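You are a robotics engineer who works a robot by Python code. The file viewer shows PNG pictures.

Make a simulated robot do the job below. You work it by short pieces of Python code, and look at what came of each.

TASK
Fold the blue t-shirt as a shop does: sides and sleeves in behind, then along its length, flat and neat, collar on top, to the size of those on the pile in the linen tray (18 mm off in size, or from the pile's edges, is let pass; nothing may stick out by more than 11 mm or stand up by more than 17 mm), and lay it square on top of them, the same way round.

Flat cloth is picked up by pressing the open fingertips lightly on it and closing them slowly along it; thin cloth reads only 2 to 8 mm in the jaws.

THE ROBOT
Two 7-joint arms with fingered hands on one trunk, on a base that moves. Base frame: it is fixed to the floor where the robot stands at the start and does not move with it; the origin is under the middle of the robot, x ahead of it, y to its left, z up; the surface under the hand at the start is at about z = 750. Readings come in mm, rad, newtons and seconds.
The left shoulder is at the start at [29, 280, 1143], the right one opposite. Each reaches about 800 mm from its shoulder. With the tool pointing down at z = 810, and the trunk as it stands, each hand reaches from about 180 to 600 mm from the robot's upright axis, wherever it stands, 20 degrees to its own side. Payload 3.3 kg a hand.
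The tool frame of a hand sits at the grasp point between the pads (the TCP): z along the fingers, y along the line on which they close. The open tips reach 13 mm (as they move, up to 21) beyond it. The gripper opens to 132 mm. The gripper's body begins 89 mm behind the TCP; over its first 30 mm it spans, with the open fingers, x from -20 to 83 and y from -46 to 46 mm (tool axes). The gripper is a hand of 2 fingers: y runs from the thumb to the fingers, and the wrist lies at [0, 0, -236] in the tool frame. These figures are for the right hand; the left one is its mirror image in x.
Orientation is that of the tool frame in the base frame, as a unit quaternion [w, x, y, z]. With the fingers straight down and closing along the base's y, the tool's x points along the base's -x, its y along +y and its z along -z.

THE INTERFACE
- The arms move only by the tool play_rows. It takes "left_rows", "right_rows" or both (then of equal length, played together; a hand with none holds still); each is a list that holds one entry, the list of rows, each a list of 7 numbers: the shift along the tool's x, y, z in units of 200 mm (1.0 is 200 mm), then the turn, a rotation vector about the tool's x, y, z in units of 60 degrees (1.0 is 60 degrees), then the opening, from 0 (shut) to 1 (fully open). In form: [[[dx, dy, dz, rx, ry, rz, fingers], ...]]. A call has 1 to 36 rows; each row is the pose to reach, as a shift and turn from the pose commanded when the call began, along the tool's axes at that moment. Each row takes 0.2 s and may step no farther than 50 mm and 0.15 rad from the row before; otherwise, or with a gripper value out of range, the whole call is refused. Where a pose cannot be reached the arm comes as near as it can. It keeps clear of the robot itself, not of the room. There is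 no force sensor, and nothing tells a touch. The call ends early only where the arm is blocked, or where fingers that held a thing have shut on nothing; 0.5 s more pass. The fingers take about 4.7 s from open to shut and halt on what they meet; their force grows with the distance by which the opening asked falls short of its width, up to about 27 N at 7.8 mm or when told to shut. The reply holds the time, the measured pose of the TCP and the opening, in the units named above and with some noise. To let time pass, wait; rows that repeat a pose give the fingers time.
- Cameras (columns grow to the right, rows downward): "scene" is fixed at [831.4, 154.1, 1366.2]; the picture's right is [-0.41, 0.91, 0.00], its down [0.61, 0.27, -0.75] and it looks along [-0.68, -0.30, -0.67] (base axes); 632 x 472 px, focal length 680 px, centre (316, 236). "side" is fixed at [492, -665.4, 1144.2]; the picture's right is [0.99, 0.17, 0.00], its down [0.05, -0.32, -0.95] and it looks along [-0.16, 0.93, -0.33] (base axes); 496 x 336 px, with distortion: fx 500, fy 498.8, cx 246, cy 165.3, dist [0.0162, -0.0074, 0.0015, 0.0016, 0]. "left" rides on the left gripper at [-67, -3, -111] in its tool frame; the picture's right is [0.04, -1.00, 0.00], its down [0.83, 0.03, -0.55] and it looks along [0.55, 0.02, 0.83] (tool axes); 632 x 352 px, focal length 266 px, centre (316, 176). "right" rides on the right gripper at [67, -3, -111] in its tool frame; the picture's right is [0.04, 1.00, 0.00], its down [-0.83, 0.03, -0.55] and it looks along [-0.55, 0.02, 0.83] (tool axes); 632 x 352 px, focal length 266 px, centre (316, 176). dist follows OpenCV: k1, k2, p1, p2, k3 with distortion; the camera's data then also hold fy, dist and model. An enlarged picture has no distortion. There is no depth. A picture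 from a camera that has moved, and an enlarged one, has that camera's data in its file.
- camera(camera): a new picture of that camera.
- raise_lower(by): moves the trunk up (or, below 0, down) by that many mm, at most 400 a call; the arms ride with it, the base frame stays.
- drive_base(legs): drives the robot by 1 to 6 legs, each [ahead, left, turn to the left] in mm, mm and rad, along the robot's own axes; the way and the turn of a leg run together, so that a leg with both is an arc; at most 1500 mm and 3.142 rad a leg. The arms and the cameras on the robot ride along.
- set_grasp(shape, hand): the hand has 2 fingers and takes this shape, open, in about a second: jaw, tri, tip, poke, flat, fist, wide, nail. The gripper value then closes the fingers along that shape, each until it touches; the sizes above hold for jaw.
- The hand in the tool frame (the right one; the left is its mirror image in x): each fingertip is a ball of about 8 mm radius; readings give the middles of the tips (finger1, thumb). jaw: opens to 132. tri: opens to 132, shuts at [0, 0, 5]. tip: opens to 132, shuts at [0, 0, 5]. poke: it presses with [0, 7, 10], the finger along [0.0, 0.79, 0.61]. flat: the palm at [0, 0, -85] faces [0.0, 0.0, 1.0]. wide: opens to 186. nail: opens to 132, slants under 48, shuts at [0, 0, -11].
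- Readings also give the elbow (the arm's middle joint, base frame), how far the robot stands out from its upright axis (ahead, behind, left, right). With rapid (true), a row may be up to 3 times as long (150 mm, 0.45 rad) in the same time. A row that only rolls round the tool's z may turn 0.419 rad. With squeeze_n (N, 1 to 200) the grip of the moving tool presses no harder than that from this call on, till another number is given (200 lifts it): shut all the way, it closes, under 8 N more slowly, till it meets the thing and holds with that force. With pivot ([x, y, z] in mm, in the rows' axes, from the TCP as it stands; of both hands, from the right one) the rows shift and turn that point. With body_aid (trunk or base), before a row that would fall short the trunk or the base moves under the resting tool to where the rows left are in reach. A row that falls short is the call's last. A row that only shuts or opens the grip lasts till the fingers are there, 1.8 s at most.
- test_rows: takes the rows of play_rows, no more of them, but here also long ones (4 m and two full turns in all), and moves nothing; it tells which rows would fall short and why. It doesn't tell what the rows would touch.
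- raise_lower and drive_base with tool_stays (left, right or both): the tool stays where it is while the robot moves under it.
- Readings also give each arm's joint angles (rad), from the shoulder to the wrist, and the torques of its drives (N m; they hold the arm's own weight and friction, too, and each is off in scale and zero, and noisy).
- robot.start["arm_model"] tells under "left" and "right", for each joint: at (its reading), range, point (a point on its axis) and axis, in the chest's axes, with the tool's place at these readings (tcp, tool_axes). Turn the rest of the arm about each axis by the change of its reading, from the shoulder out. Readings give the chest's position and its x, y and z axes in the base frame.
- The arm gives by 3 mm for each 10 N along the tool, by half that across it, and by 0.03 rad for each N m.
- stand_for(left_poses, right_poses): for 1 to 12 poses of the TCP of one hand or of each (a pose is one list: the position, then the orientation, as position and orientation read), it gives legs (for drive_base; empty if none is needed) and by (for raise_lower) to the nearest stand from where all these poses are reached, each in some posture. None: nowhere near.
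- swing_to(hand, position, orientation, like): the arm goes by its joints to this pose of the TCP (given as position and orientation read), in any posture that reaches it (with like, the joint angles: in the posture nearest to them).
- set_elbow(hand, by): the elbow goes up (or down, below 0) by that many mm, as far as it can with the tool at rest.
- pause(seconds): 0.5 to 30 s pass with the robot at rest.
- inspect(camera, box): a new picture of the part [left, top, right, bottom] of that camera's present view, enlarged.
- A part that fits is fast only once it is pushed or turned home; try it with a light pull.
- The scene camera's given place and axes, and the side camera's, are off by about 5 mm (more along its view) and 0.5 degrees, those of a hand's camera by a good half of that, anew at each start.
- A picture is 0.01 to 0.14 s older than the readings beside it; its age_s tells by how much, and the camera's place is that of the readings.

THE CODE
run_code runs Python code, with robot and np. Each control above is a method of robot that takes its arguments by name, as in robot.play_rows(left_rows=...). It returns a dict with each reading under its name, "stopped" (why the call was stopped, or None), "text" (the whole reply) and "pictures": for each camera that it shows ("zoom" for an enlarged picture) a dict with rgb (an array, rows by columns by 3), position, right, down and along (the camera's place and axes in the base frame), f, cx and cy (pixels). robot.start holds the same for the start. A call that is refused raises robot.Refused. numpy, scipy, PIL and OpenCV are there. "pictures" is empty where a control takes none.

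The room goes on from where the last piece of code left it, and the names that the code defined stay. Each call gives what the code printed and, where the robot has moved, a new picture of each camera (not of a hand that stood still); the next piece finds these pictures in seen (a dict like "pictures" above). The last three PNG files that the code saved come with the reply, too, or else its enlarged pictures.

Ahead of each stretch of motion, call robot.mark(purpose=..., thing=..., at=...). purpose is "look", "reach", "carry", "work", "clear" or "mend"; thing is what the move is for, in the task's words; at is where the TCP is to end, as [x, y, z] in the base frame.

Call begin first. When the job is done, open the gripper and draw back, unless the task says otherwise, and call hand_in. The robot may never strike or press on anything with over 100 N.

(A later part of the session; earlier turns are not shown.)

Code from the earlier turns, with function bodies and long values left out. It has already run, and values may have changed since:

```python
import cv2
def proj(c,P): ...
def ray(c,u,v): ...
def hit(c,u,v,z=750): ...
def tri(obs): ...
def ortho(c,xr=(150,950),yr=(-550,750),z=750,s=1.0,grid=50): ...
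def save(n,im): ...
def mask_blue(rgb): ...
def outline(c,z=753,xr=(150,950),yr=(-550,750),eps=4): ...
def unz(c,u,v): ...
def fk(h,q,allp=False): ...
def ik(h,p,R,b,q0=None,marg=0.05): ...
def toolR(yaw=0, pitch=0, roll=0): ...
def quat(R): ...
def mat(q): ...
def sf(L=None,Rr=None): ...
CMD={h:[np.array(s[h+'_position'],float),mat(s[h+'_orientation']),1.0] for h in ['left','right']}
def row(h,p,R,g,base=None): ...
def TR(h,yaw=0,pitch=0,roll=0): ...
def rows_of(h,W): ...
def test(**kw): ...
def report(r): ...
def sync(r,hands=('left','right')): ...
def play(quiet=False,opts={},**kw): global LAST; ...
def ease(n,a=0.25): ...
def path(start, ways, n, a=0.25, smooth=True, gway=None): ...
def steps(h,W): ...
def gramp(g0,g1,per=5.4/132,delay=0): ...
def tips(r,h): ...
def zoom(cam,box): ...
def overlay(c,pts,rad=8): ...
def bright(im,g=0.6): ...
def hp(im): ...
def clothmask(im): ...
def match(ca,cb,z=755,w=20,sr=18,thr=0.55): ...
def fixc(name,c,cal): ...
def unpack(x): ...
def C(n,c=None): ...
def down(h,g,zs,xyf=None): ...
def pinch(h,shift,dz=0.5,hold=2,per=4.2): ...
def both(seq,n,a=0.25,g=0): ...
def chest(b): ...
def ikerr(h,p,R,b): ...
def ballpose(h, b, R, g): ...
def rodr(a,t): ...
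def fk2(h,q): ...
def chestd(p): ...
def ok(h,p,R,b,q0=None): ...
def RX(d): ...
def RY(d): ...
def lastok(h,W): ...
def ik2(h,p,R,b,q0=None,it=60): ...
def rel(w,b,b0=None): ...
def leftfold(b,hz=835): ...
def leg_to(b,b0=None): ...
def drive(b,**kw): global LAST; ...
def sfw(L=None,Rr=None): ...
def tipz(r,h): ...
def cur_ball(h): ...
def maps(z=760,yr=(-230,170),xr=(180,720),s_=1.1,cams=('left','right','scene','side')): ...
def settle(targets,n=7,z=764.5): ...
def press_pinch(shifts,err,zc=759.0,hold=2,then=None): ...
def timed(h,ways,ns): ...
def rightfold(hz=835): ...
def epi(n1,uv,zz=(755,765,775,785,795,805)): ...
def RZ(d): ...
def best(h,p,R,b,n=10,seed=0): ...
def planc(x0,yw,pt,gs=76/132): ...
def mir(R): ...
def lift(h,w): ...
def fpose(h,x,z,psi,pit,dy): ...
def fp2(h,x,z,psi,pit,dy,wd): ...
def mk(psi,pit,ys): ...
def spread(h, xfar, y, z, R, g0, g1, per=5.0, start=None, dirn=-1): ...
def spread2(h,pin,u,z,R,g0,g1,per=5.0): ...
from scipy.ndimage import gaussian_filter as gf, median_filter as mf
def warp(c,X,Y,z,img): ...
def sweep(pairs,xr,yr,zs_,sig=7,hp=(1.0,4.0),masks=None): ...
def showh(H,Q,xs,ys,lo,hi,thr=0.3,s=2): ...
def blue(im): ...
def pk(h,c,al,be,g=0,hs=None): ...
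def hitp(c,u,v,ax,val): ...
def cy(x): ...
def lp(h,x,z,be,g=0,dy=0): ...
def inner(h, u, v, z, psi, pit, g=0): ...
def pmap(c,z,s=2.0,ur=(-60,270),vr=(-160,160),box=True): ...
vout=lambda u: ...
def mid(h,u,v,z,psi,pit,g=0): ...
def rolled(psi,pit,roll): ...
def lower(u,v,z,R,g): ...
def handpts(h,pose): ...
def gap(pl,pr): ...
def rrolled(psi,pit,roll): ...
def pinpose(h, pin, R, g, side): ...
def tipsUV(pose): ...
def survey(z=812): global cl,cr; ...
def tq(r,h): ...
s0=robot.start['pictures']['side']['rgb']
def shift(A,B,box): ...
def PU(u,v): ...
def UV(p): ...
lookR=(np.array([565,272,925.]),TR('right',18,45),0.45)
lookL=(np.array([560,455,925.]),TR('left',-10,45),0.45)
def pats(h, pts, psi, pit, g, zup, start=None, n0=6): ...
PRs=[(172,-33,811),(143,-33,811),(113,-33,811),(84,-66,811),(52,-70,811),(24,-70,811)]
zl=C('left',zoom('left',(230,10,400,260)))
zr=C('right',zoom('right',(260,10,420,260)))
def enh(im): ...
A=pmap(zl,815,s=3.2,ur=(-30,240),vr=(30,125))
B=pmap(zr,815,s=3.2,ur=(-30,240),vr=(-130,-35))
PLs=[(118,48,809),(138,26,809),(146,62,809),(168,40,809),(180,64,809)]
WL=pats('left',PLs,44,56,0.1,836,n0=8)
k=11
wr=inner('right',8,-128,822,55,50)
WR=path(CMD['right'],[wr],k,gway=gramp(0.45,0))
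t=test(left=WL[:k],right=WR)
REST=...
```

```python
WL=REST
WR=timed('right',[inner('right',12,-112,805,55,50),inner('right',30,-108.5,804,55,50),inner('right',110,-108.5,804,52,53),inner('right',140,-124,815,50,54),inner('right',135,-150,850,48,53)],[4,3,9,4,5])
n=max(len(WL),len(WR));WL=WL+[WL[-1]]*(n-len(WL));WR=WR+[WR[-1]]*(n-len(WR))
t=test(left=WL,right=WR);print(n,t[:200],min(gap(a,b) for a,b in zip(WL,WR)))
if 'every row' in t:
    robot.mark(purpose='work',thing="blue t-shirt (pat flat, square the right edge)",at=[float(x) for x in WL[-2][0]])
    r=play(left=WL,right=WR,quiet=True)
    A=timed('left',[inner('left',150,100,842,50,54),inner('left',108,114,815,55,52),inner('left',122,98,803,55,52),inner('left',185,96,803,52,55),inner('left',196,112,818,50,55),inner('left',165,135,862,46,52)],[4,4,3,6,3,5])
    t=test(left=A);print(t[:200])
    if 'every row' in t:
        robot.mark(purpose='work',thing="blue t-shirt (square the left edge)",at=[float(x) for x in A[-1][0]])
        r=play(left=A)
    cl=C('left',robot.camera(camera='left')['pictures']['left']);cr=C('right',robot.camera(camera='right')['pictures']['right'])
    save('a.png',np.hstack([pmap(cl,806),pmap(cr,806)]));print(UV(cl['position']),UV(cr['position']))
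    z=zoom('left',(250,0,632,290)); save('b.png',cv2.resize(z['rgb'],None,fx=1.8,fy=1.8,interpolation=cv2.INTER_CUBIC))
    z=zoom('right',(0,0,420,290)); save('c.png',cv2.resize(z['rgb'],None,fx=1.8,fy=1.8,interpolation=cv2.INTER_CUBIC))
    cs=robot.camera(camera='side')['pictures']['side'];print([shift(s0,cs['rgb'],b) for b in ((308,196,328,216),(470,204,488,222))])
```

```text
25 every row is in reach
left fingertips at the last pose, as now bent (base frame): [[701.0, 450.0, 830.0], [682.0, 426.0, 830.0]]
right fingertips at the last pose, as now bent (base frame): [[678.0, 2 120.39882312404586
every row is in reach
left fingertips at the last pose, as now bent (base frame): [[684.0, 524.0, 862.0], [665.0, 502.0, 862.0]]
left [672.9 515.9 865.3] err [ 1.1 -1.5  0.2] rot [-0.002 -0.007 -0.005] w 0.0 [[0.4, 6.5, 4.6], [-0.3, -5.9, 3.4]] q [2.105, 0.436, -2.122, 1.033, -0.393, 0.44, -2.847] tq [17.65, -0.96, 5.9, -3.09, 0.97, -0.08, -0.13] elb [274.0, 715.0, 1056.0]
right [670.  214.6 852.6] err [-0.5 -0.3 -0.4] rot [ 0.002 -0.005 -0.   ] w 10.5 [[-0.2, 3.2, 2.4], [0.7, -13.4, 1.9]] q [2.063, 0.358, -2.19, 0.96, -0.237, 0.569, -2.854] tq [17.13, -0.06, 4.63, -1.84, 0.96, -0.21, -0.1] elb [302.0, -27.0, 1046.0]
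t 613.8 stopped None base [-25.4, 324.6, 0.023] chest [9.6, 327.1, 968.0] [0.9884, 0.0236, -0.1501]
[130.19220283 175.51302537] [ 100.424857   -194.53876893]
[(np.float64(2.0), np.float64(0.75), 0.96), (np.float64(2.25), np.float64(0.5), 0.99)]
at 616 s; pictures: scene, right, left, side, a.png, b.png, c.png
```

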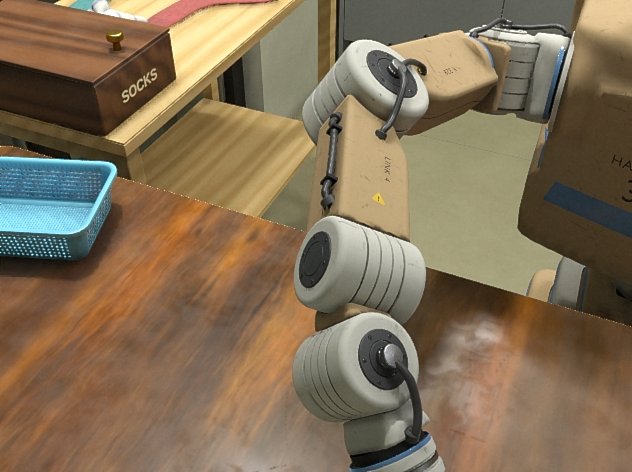

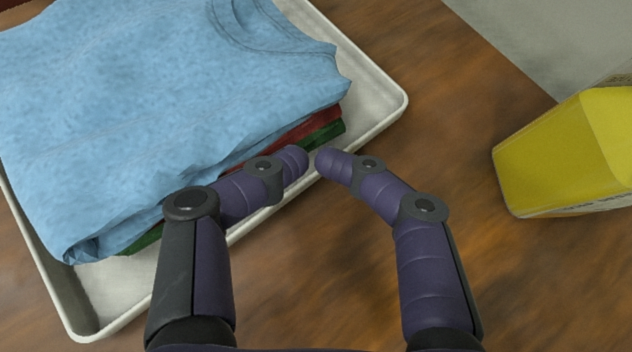

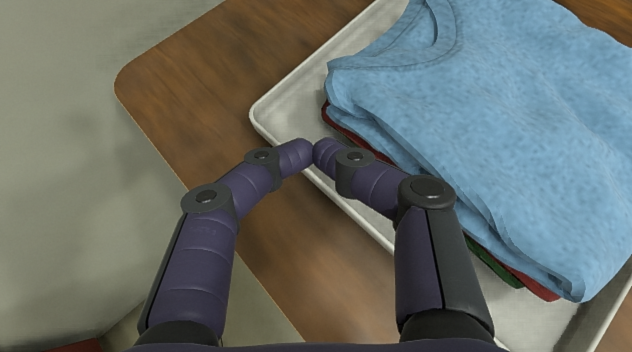

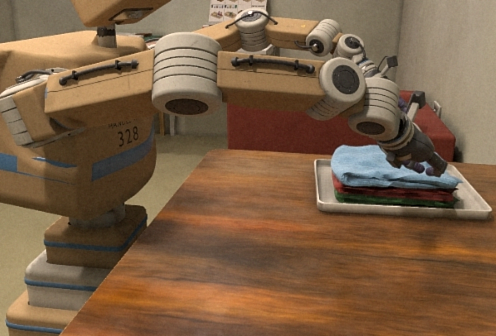

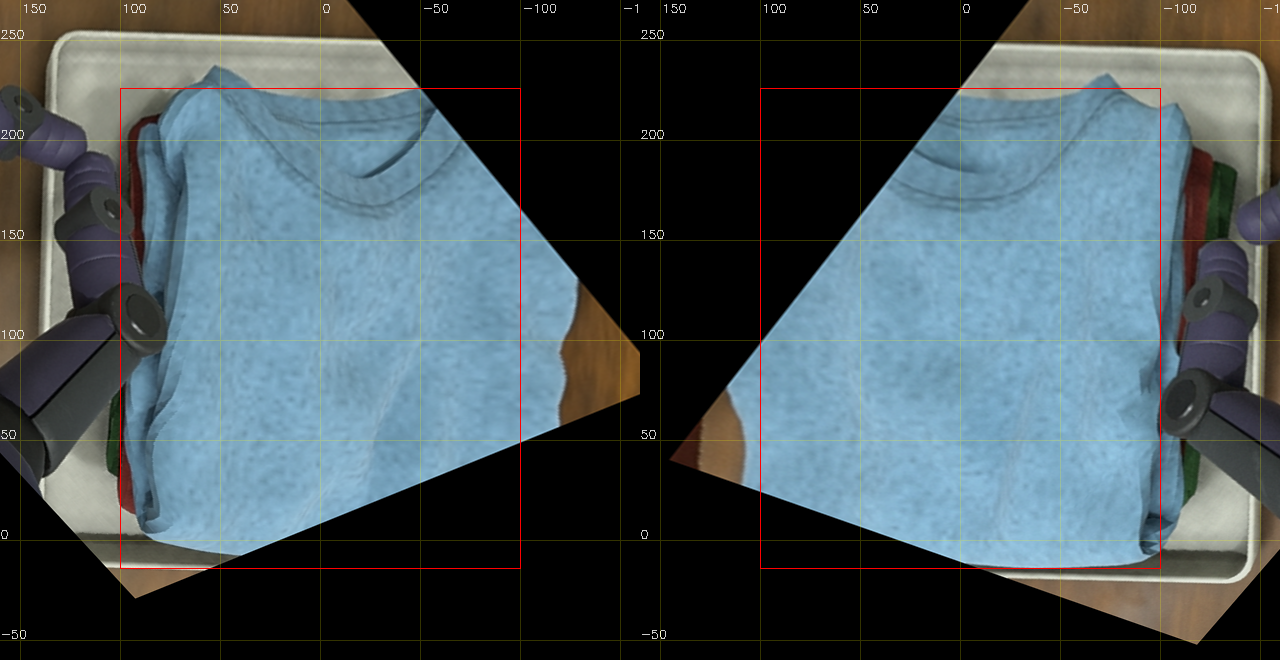

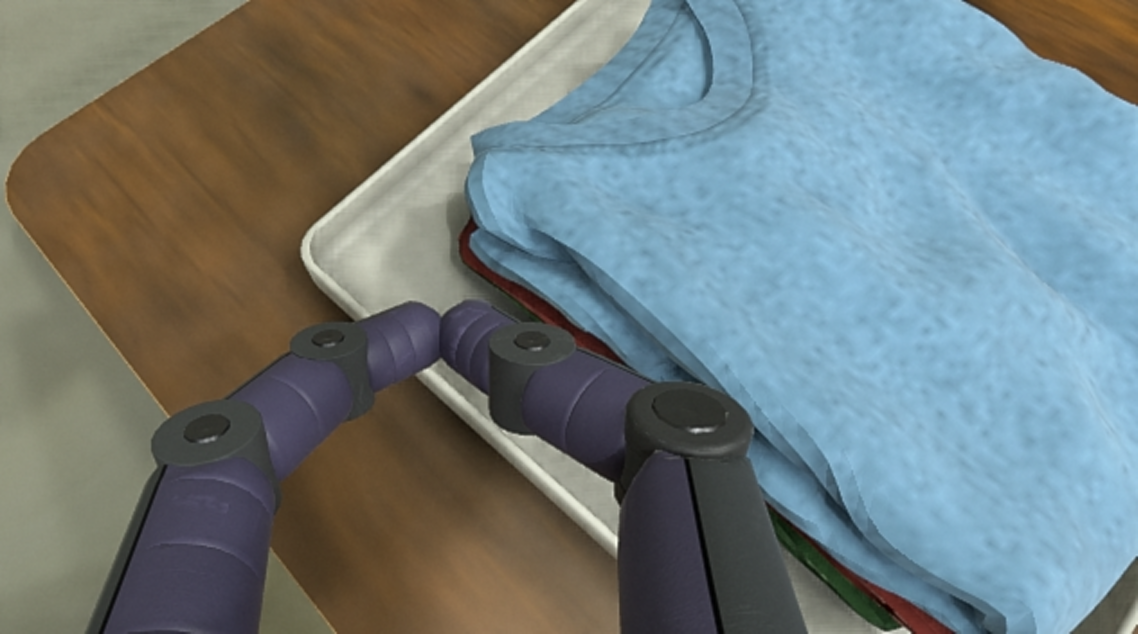

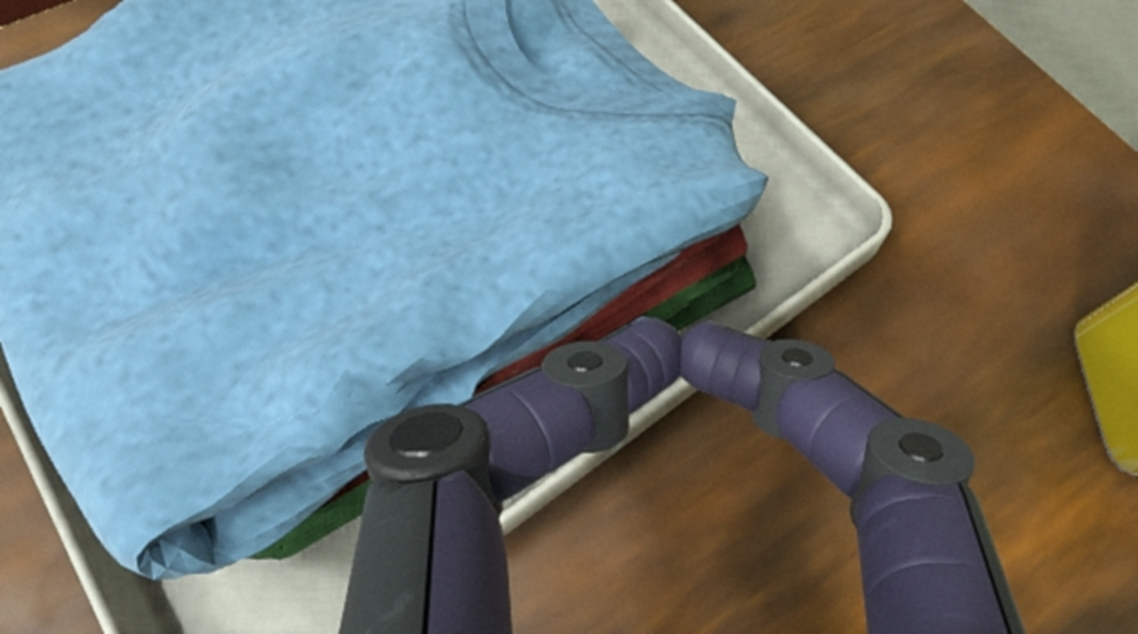

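```python
lookR=(np.array([590,268,935.]),TR('right',16,45),0.45);lookL=(np.array([580,458,935.]),TR('left',-8,45),0.45)
WL=path(CMD['left'],[lookL],11,gway=gramp(0,0.45));WR=path(CMD['right'],[lookR],11,gway=gramp(0,0.45))
t=test(left=WL,right=WR);print(t[:200])
def edges():
    zl=C('left',zoom('left',(220,10,400,290)));zr=C('right',zoom('right',(250,10,420,290)))
    A=pmap(zl,812,s=3.2,ur=(-30,245),vr=(30,125));B=pmap(zr,812,s=3.2,ur=(-30,245),vr=(-130,-35))
    return np.hstack([A,enh(A),B,enh(B)])
if 'every row' in t:
    robot.mark(purpose='clear',thing="blue t-shirt",at=[float(x) for x in lookL[0]])
    r=play(left=WL,right=WR)
    HH=survey();print(UV(cl['position']),UV(cr['position']))
    save('c.png',edges())
```

```text
every row is in reach
left fingertips at the last pose, as now bent (base frame): [[585.0, 463.0, 932.0], [582.0, 449.0, 932.0]]
right fingertips at the last pose, as now bent (base frame): [[592.0, 2
left [580.7 456.5 934.8] err [ 0.7 -1.5 -0.2] rot [-0.    -0.003 -0.001] w 58.8 [[-0.1, 36.8, 6.0], [0.3, -37.8, 4.9]] q [2.457, 0.206, -1.991, 1.466, -1.026, 0.033, -1.988] tq [14.44, 2.1, 5.63, -3.49, 0.28, -0.42, -0.16] elb [238.0, 647.1, 1154.0]
right [589.9 266.7 934.4] err [-0.1 -1.3 -0.6] rot [-0.002 -0.003 -0.   ] w 58.8 [[0.2, 37.1, 4.7], [0.3, -37.9, 5.3]] q [2.457, 0.112, -2.037, 1.375, -0.93, 0.105, -2.026] tq [13.14, 2.94, 4.0, -2.81, 0.39, -0.54, -0.12] elb [255.0, 45.0, 1155.0]
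t 621.2 stopped None base [-25.4, 324.6, 0.023] chest [8.7, 327.1, 968.4] [0.9886, 0.0236, -0.149]
[35.7209718  95.16774332] [  29.61673268 -101.46058249]
at 621 s; pictures: scene, right, left, side, a.png, b.png, c.png
```

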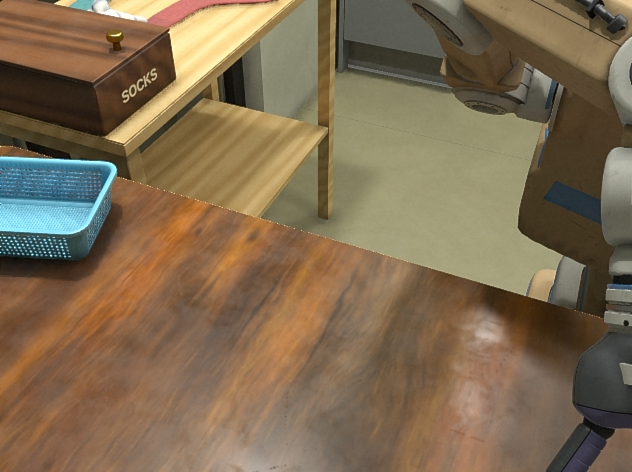

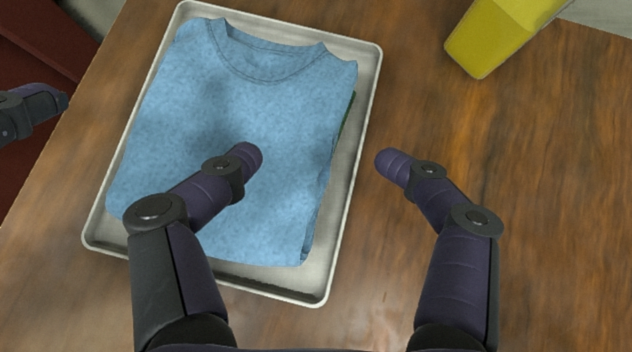

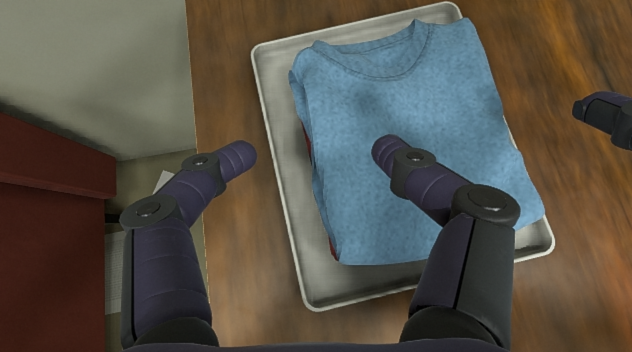

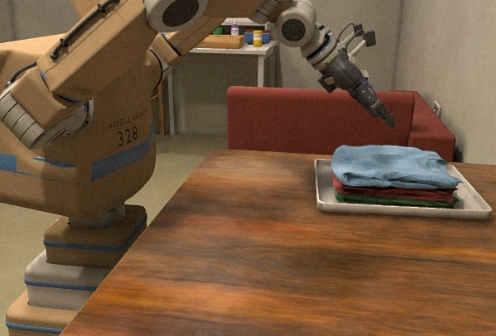

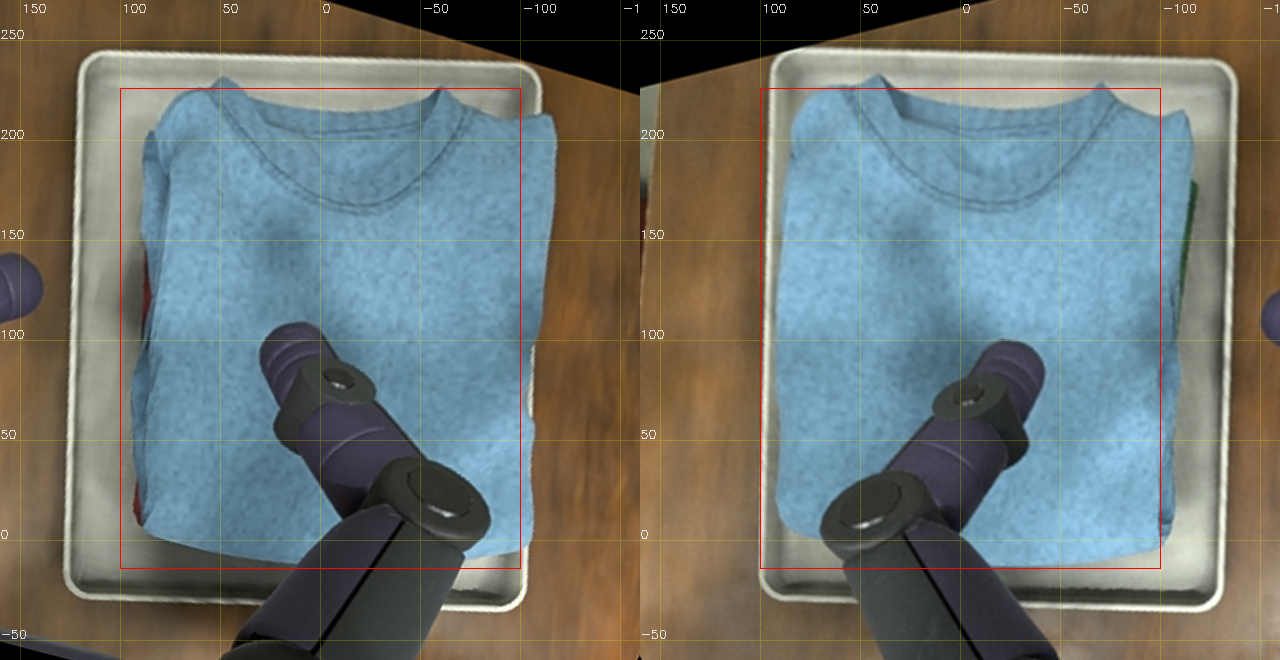

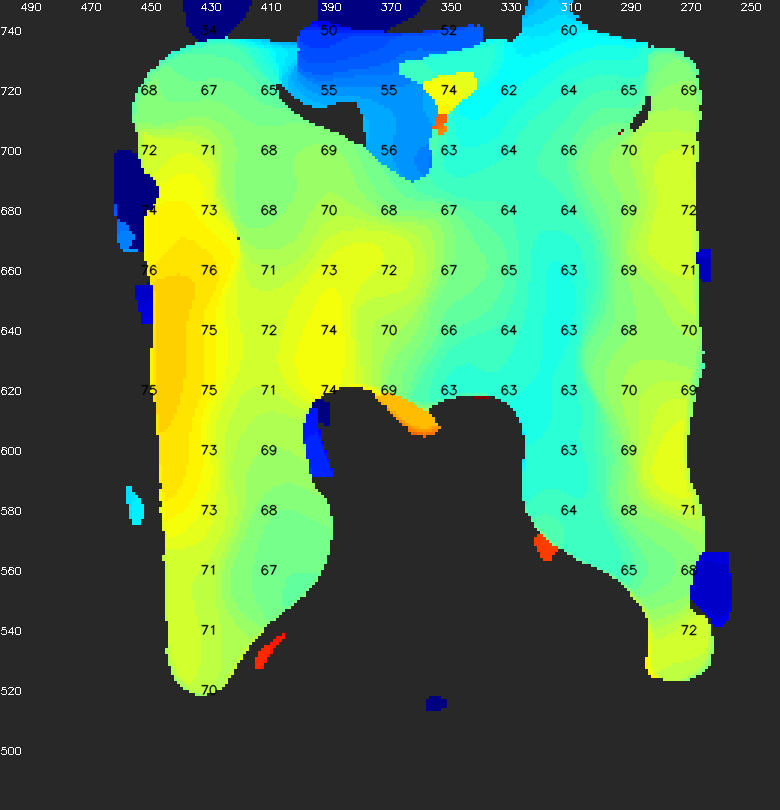

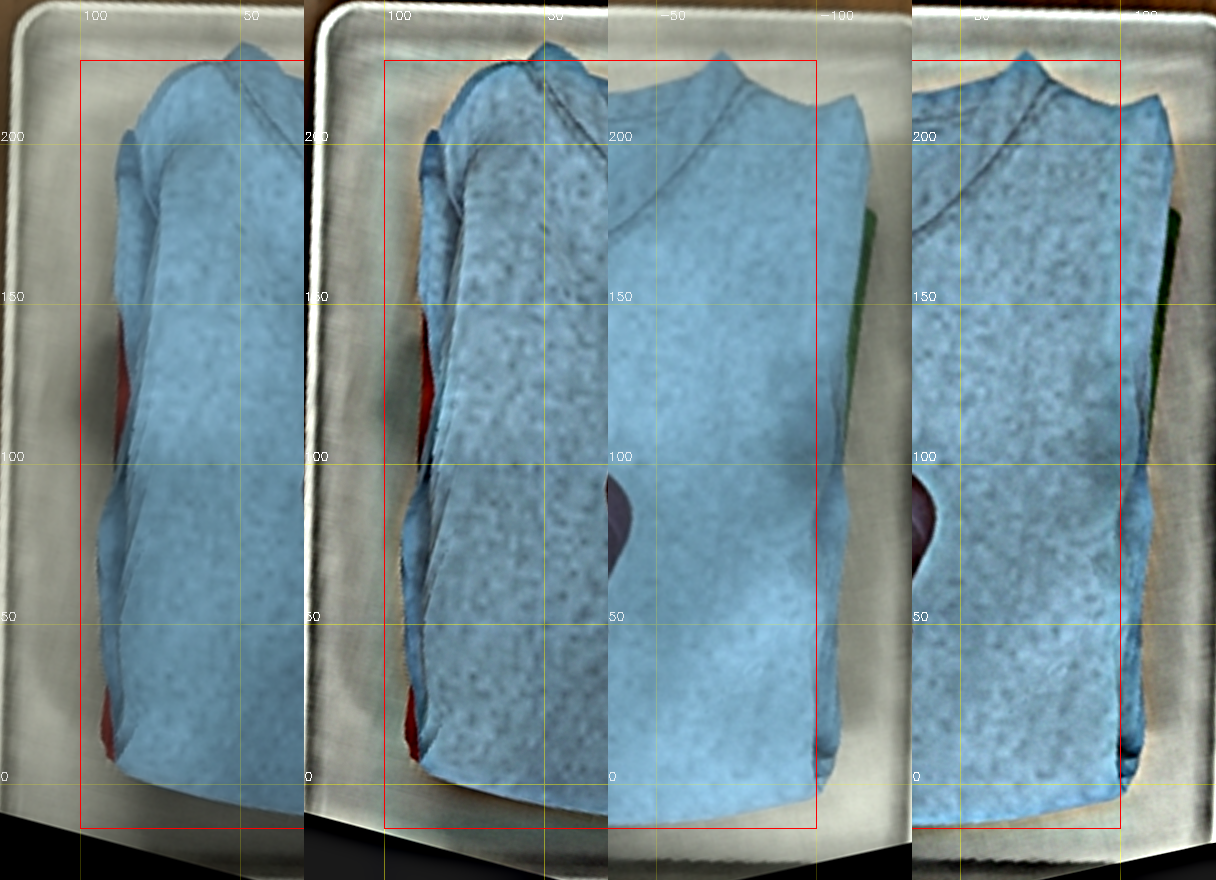

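```python
pts=[(84,75),(108,73),(132,71),(156,68),(178,66),(150,6),(126,16)]
W=[];st=CMD['left']
for k,(u,v) in enumerate(pts):
    d=4 if k<5 else 0
    top=mid('left',u,v-d,838,44,56,0)
    if k==0: W+=path(st,[top],12,gway=gramp(0.45,0))
    else: W+=[mid('left',(u+pu)/2,(v+pv)/2-d/2,841,44,56,0),top]
    W+=[mid('left',u,v-d*0.6,819,44,56,0),mid('left',u,v,809.5,44,56,0),mid('left',u,v,809.5,44,56,0),mid('left',u,v,830,44,56,0)];pu,pv=u,v
W+=path(W[-1],[lookL],11,gway=gramp(0,0.45))
k=34
t=test(left=W[:k]);print(len(W),t[:200],min(gap(a,CMD['right']) for a in W))
if 'every row' in t:
    robot.mark(purpose='work',thing="blue t-shirt (pat flat)",at=[float(x) for x in W[k-1][0]])
    r=play(left=W[:k],quiet=True)
    t=test(left=W[k:]);print(t[:200])
    if 'every row' in t: r=play(left=W[k:])
    HH=survey()
    save('a.png',np.hstack([pmap(cl,812),pmap(cr,812)]))
    save('c.png',edges())
    cs=robot.camera(camera='side')['pictures']['side'];print([shift(s0,cs['rgb'],b) for b in ((308,196,328,216),(470,204,488,222))])
```

```text
63 every row is in reach
left fingertips at the last pose, as now bent (base frame): [[691.0, 469.0, 830.0], [643.0, 411.0, 831.0]] 65.79270160166259
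every row is in reach
left fingertips at the last pose, as now bent (base frame): [[584.0, 461.0, 932.0], [582.0, 451.0, 932.0]]
left [579.7 456.2 935.1] err [-0.3 -1.8  0.1] rot [-0.004 -0.003 -0.003] w 58.8 [[-0.1, 37.8, 4.7], [-1.2, -38.1, 5.2]] q [2.44, 0.215, -1.958, 1.464, -1.051, 0.017, -1.998] tq [14.74, 1.53, 5.82, -3.58, 0.25, -0.38, -0.12] elb [240.0, 649.0, 1151.0]
right [589.9 266.7 934.3] err [-0.1 -1.3 -0.7] rot [-0.001 -0.003  0.003] w 58.8 [[0.2, 37.1, 4.7], [0.3, -37.9, 5.3]] q [2.456, 0.112, -2.037, 1.375, -0.93, 0.105, -2.026] tq [13.63, 2.56, 3.95, -2.76, 0.36, -0.54, -0.09] elb [255.0, 45.0, 1155.0]
t 634.5 stopped None base [-25.4, 324.6, 0.023] chest [8.6, 327.1, 968.6] [0.9886, 0.0236, -0.1487]
[(np.float64(2.0), np.float64(1.0), 0.94), (np.float64(2.5), np.float64(0.75), 0.99)]
at 635 s; pictures: scene, side, b.png, a.png, c.png
```

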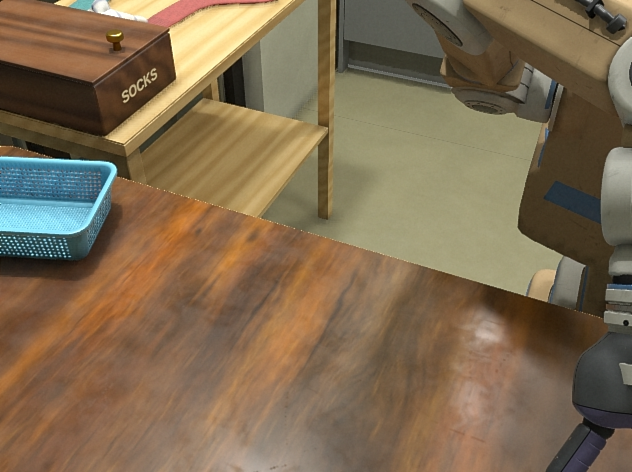

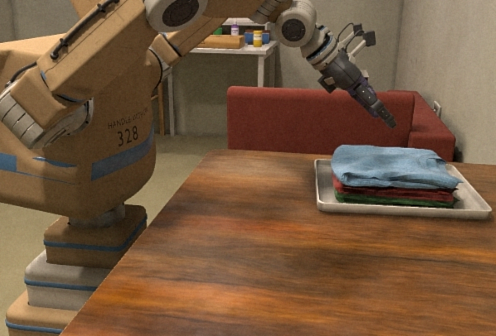

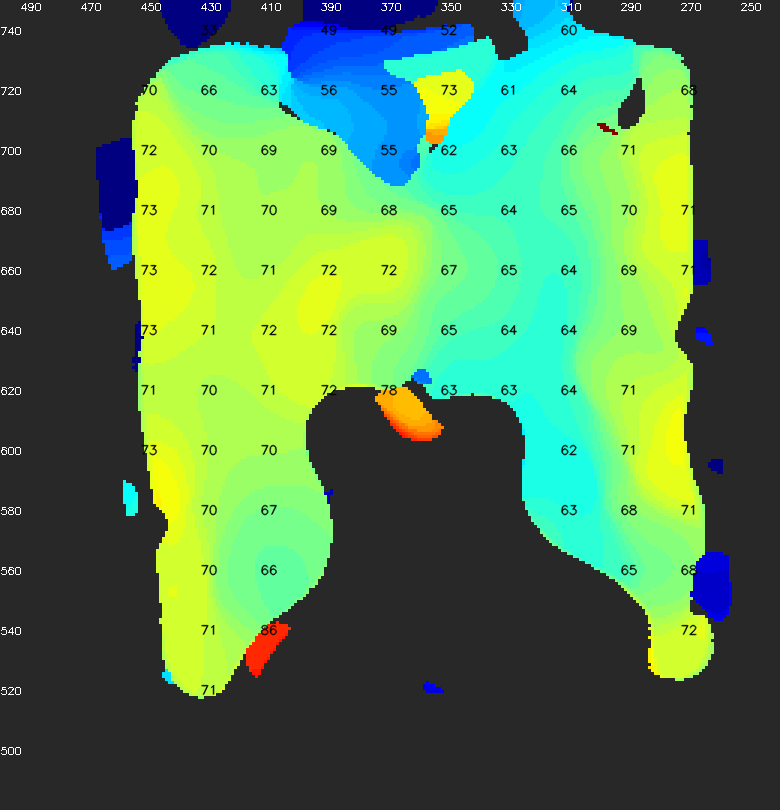

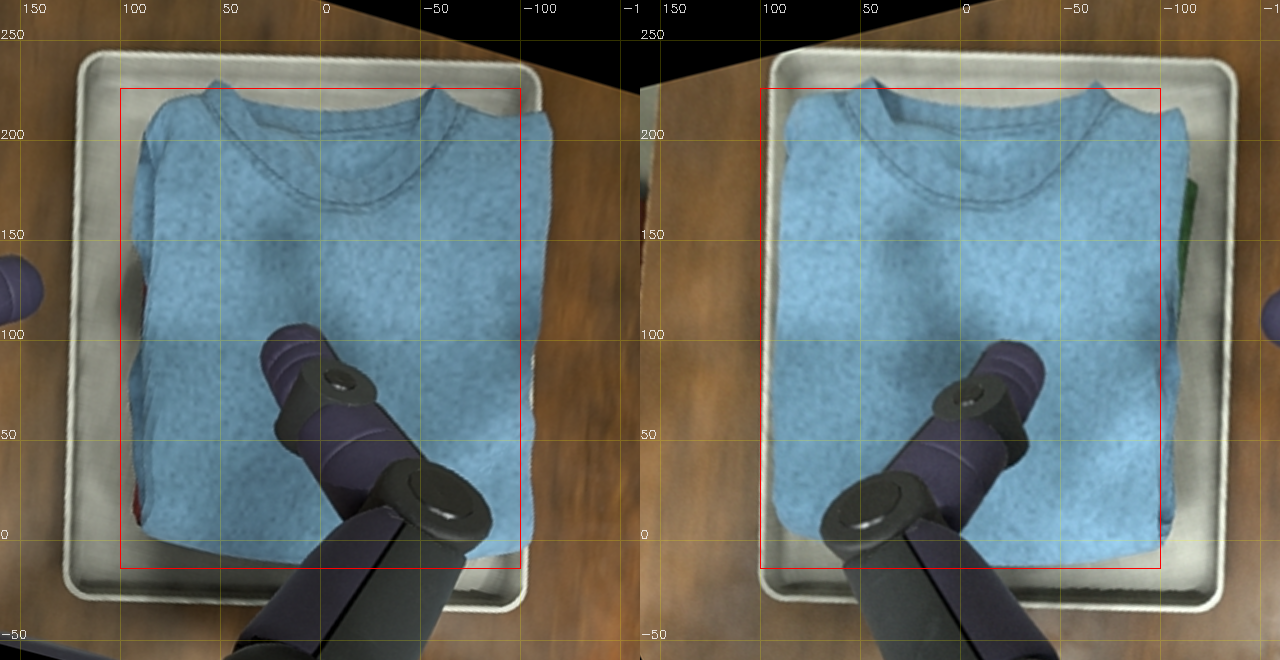

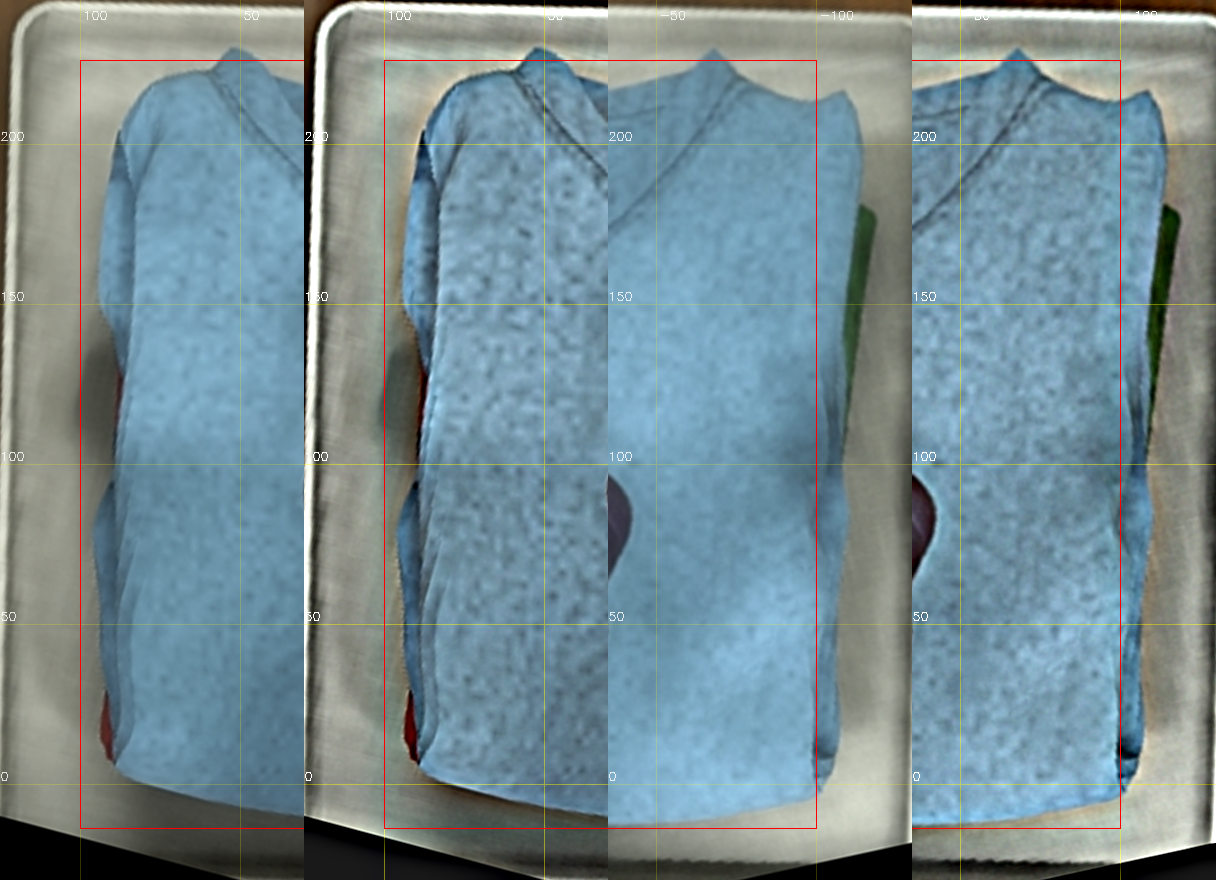

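```python
Lp=lambda u,v,z,ps=55,pt=52: inner('left',u,v,z,ps,pt)
Rp=lambda u,v,z,ps=55,pt=52: inner('right',u,v,z,ps,pt)
WL=path(CMD['left'],[Lp(44,122,845),Lp(44,110,806)],12,gway=gramp(0.45,0));WR=path(CMD['right'],[Rp(36,-134,845),Rp(36,-122,806)],12,gway=gramp(0.45,0))
for (ul,vl),(ur,vr) in (((44,95),(36,-103.5)),((84,93.5),(88,-106))):
    if ul>50:
        WL+=[Lp(ul-20,110,806),Lp(ul,108,806)];WR+=[Rp(ur-26,-122,806),Rp(ur,-121,806)]
    WL+=[Lp(ul,vl+d,805) for d in (8,2,0,0,9)];WR+=[Rp(ur,vr-d,805) for d in (9,2,0,0,10)]
t=test(left=WL,right=WR);print(len(WL),t[:200],min(gap(a,b) for a,b in zip(WL,WR)))
if 'every row' in t:
    robot.mark(purpose='work',thing="blue t-shirt (square the side edges)",at=[float(x) for x in WL[-2][0]])
    r=play(left=WL,right=WR,quiet=True)
    B=path(CMD['right'],[Rp(100,-122,835,50,54),mid('right',160,-45,842,40,57,0),mid('right',163,-38,810,40,57,0)],11)
    A=path(CMD['left'],[Lp(110,110,808),Lp(170,106,804,52,55)],8);A+=[A[-1]]*3
    A+=[Lp(170,91.5+d,803.5,52,55) for d in (8,2,0,0,9,16)];B+=[B[-1]]*6
    A+=path(A[-1],[Lp(160,116,845,48,53),lookL],13,gway=gramp(0,0.45,delay=2));B+=path(B[-1],[mid('right',160,-42,848,38,56,0),lookR],13,gway=gramp(0,0.45,delay=2))
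    t=test(left=A,right=B);print(len(A),t[:200],min(gap(a,b) for a,b in zip(A,B)))
    if 'every row' in t:
        r=play(left=A,right=B)
        HH=survey()
        save('a.png',np.hstack([pmap(cl,812),pmap(cr,812)]))
        save('c.png',edges())
        cs=robot.camera(camera='side')['pictures']['side'];print([shift(s0,cs['rgb'],b) for b in ((308,196,328,216),(470,204,488,222))])
```

```text
24 every row is in reach
left fingertips at the last pose, as now bent (base frame): [[627.0, 497.0, 805.0], [569.0, 448.0, 805.0]]
right fingertips at the last pose, as now bent (base frame): [[655.0, 2 79.43931562514146
30 every row is in reach
left fingertips at the last pose, as now bent (base frame): [[584.0, 461.0, 932.0], [582.0, 452.0, 933.0]]
right fingertips at the last pose, as now bent (base frame): [[594.0, 2 69.9035611919494
left [580.3 455.9 934.8] err [ 0.3 -2.1 -0.2] rot [ 0.004 -0.003 -0.002] w 59.2 [[-0.2, 37.4, 5.4], [0.0, -38.1, 4.2]] q [2.447, 0.204, -1.972, 1.459, -1.045, 0.026, -1.998] tq [15.08, 0.91, 5.38, -3.74, 0.23, -0.41, -0.09] elb [240.0, 647.0, 1152.0]
right [590.1 266.9 934.5] err [ 0.1 -1.1 -0.5] rot [0.004 0.001 0.005] w 58.5 [[-0.6, 36.4, 5.7], [-0.2, -37.8, 4.9]] q [2.382, 0.14, -1.899, 1.344, -1.042, 0.037, -2.107] tq [14.06, 1.93, 4.04, -2.42, 0.38, -0.46, -0.04] elb [266.0, 39.0, 1141.0]
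t 646.1 stopped None base [-25.4, 324.7, 0.023] chest [8.6, 326.9, 968.6] [0.9886, 0.0237, -0.1487]
[(np.float64(2.0), np.float64(1.0), 0.94), (np.float64(2.5), np.float64(0.75), 0.99)]
at 646 s; pictures: scene, side, b.png, a.png, c.png
```

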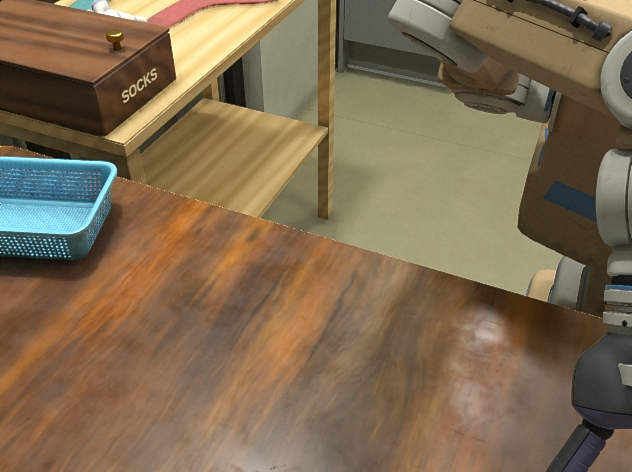

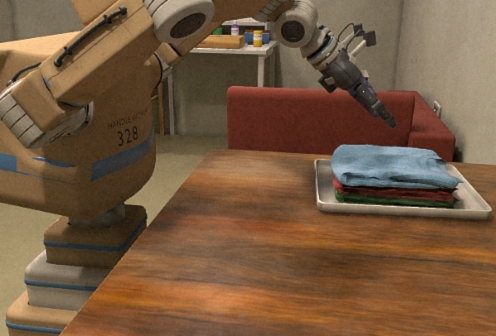

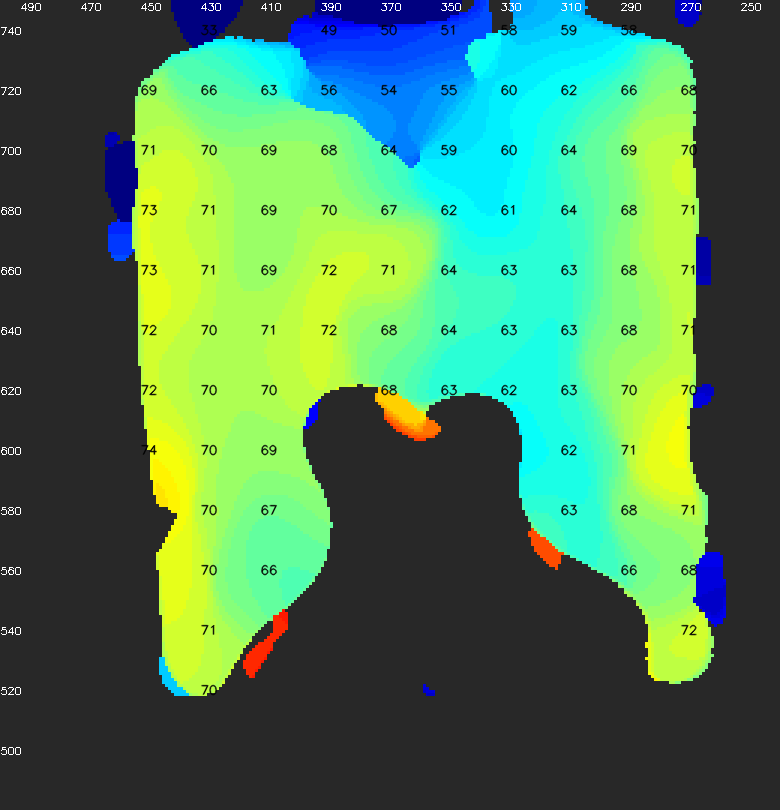

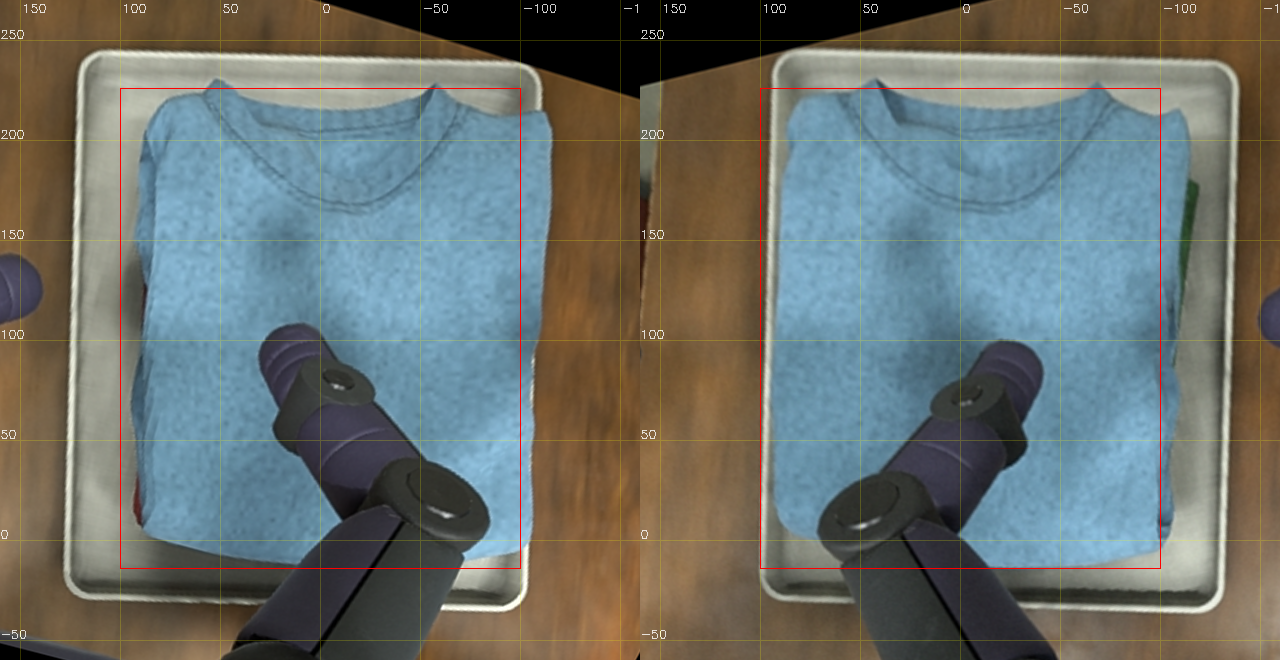

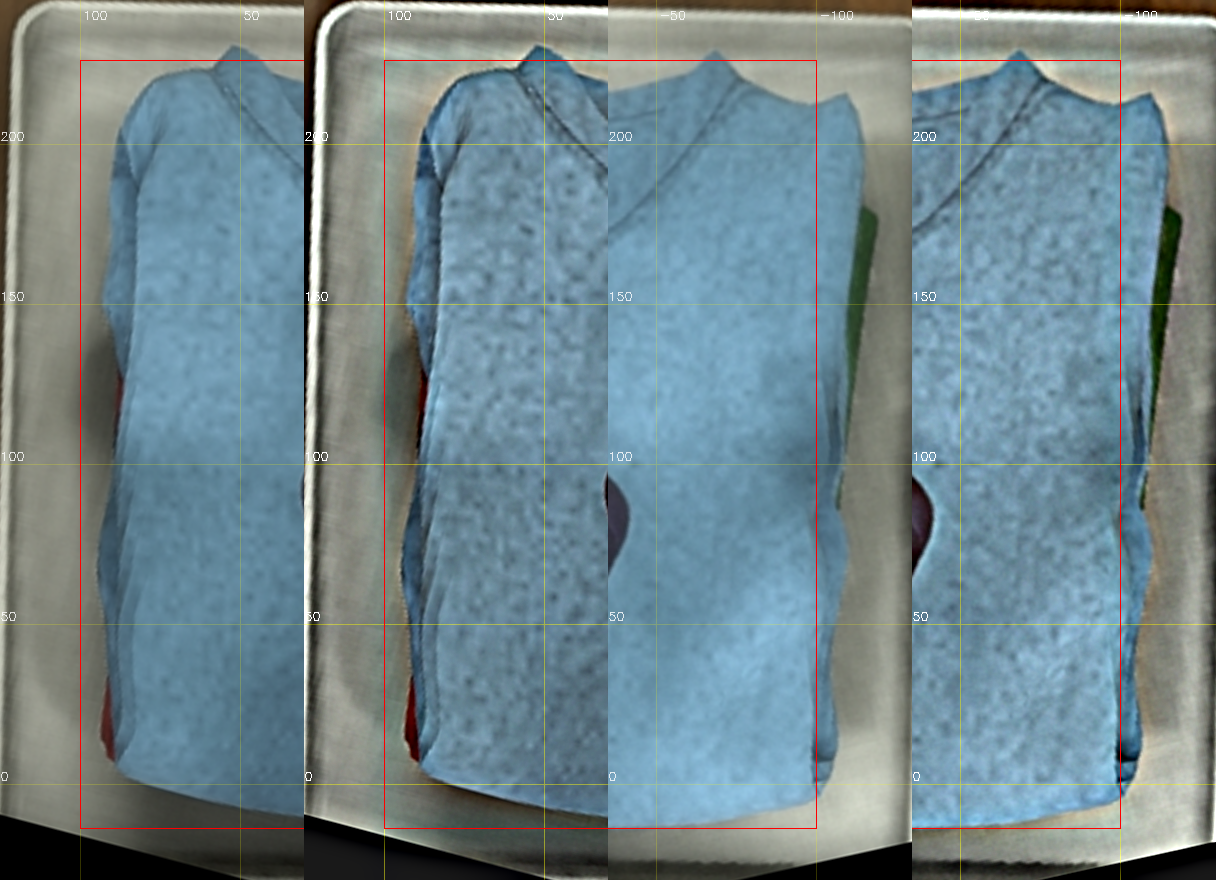

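```python
WL=path(CMD['left'],[Lp(150,118,845,54,54),Lp(151,105,805,55,55)],12,gway=gramp(0.45,0));WR=path(CMD['right'],[Rp(70,-134,845),Rp(71,-121,806)],12,gway=gramp(0.45,0))
WL+=[Lp(151,89.5+d,804,55,55) for d in (8,2,0,0,9,17)];WR+=[Rp(71,-104-d,805) for d in (9,2,0,0,10,18)]
WL+=path(WL[-1],[Lp(145,116,845,50,53),lookL],13,gway=gramp(0,0.45,delay=2));WR+=path(WR[-1],[Rp(72,-130,845,50,51),lookR],13,gway=gramp(0,0.45,delay=2))
t=test(left=WL,right=WR);print(len(WL),t[:200],min(gap(a,b) for a,b in zip(WL,WR)))
if 'every row' in t:
    robot.mark(purpose='work',thing="blue t-shirt (square the side edges)",at=[float(x) for x in WL[15][0]])
    r=play(left=WL,right=WR)
    HH=survey()
    save('a.png',np.hstack([pmap(cl,812),pmap(cr,812)]))
    save('c.png',edges())
    cs=robot.camera(camera='side')['pictures']['side'];print([shift(s0,cs['rgb'],b) for b in ((308,196,328,216),(470,204,488,222))])
```

```text
31 every row is in reach
left fingertips at the last pose, as now bent (base frame): [[589.0, 493.0, 932.0], [578.0, 419.0, 932.0]]
right fingertips at the last pose, as now bent (base frame): [[603.0, 2 69.90356119194935
left [580.4 456.3 934.8] err [ 0.4 -1.7 -0.2] rot [ 0.004 -0.003 -0.002] w 57.5 [[-0.2, 37.0, 5.7], [-0.2, -37.2, 4.7]] q [2.473, 0.195, -2.018, 1.466, -1.009, 0.051, -1.976] tq [15.41, 1.83, 5.56, -3.85, 0.25, -0.44, -0.14] elb [236.0, 644.0, 1157.0]
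right [590.5 266.8 934.4] err [ 0.5 -1.2 -0.6] rot [-0.    -0.005  0.001] w 59.5 [[-0.4, 38.2, 4.6], [-0.2, -39.1, 3.8]] q [2.419, 0.126, -1.963, 1.36, -0.993, 0.066, -2.07] tq [14.03, 2.79, 4.15, -2.27, 0.36, -0.61, -0.14] elb [261.0, 42.0, 1147.0]
t 652.8 stopped None base [-25.4, 324.6, 0.023] chest [8.8, 327.1, 967.9] [0.9885, 0.0236, -0.1494]
[(np.float64(2.0), np.float64(1.0), 0.94), (np.float64(2.25), np.float64(0.5), 0.99)]
at 653 s; pictures: scene, side, b.png, a.png, c.png
```

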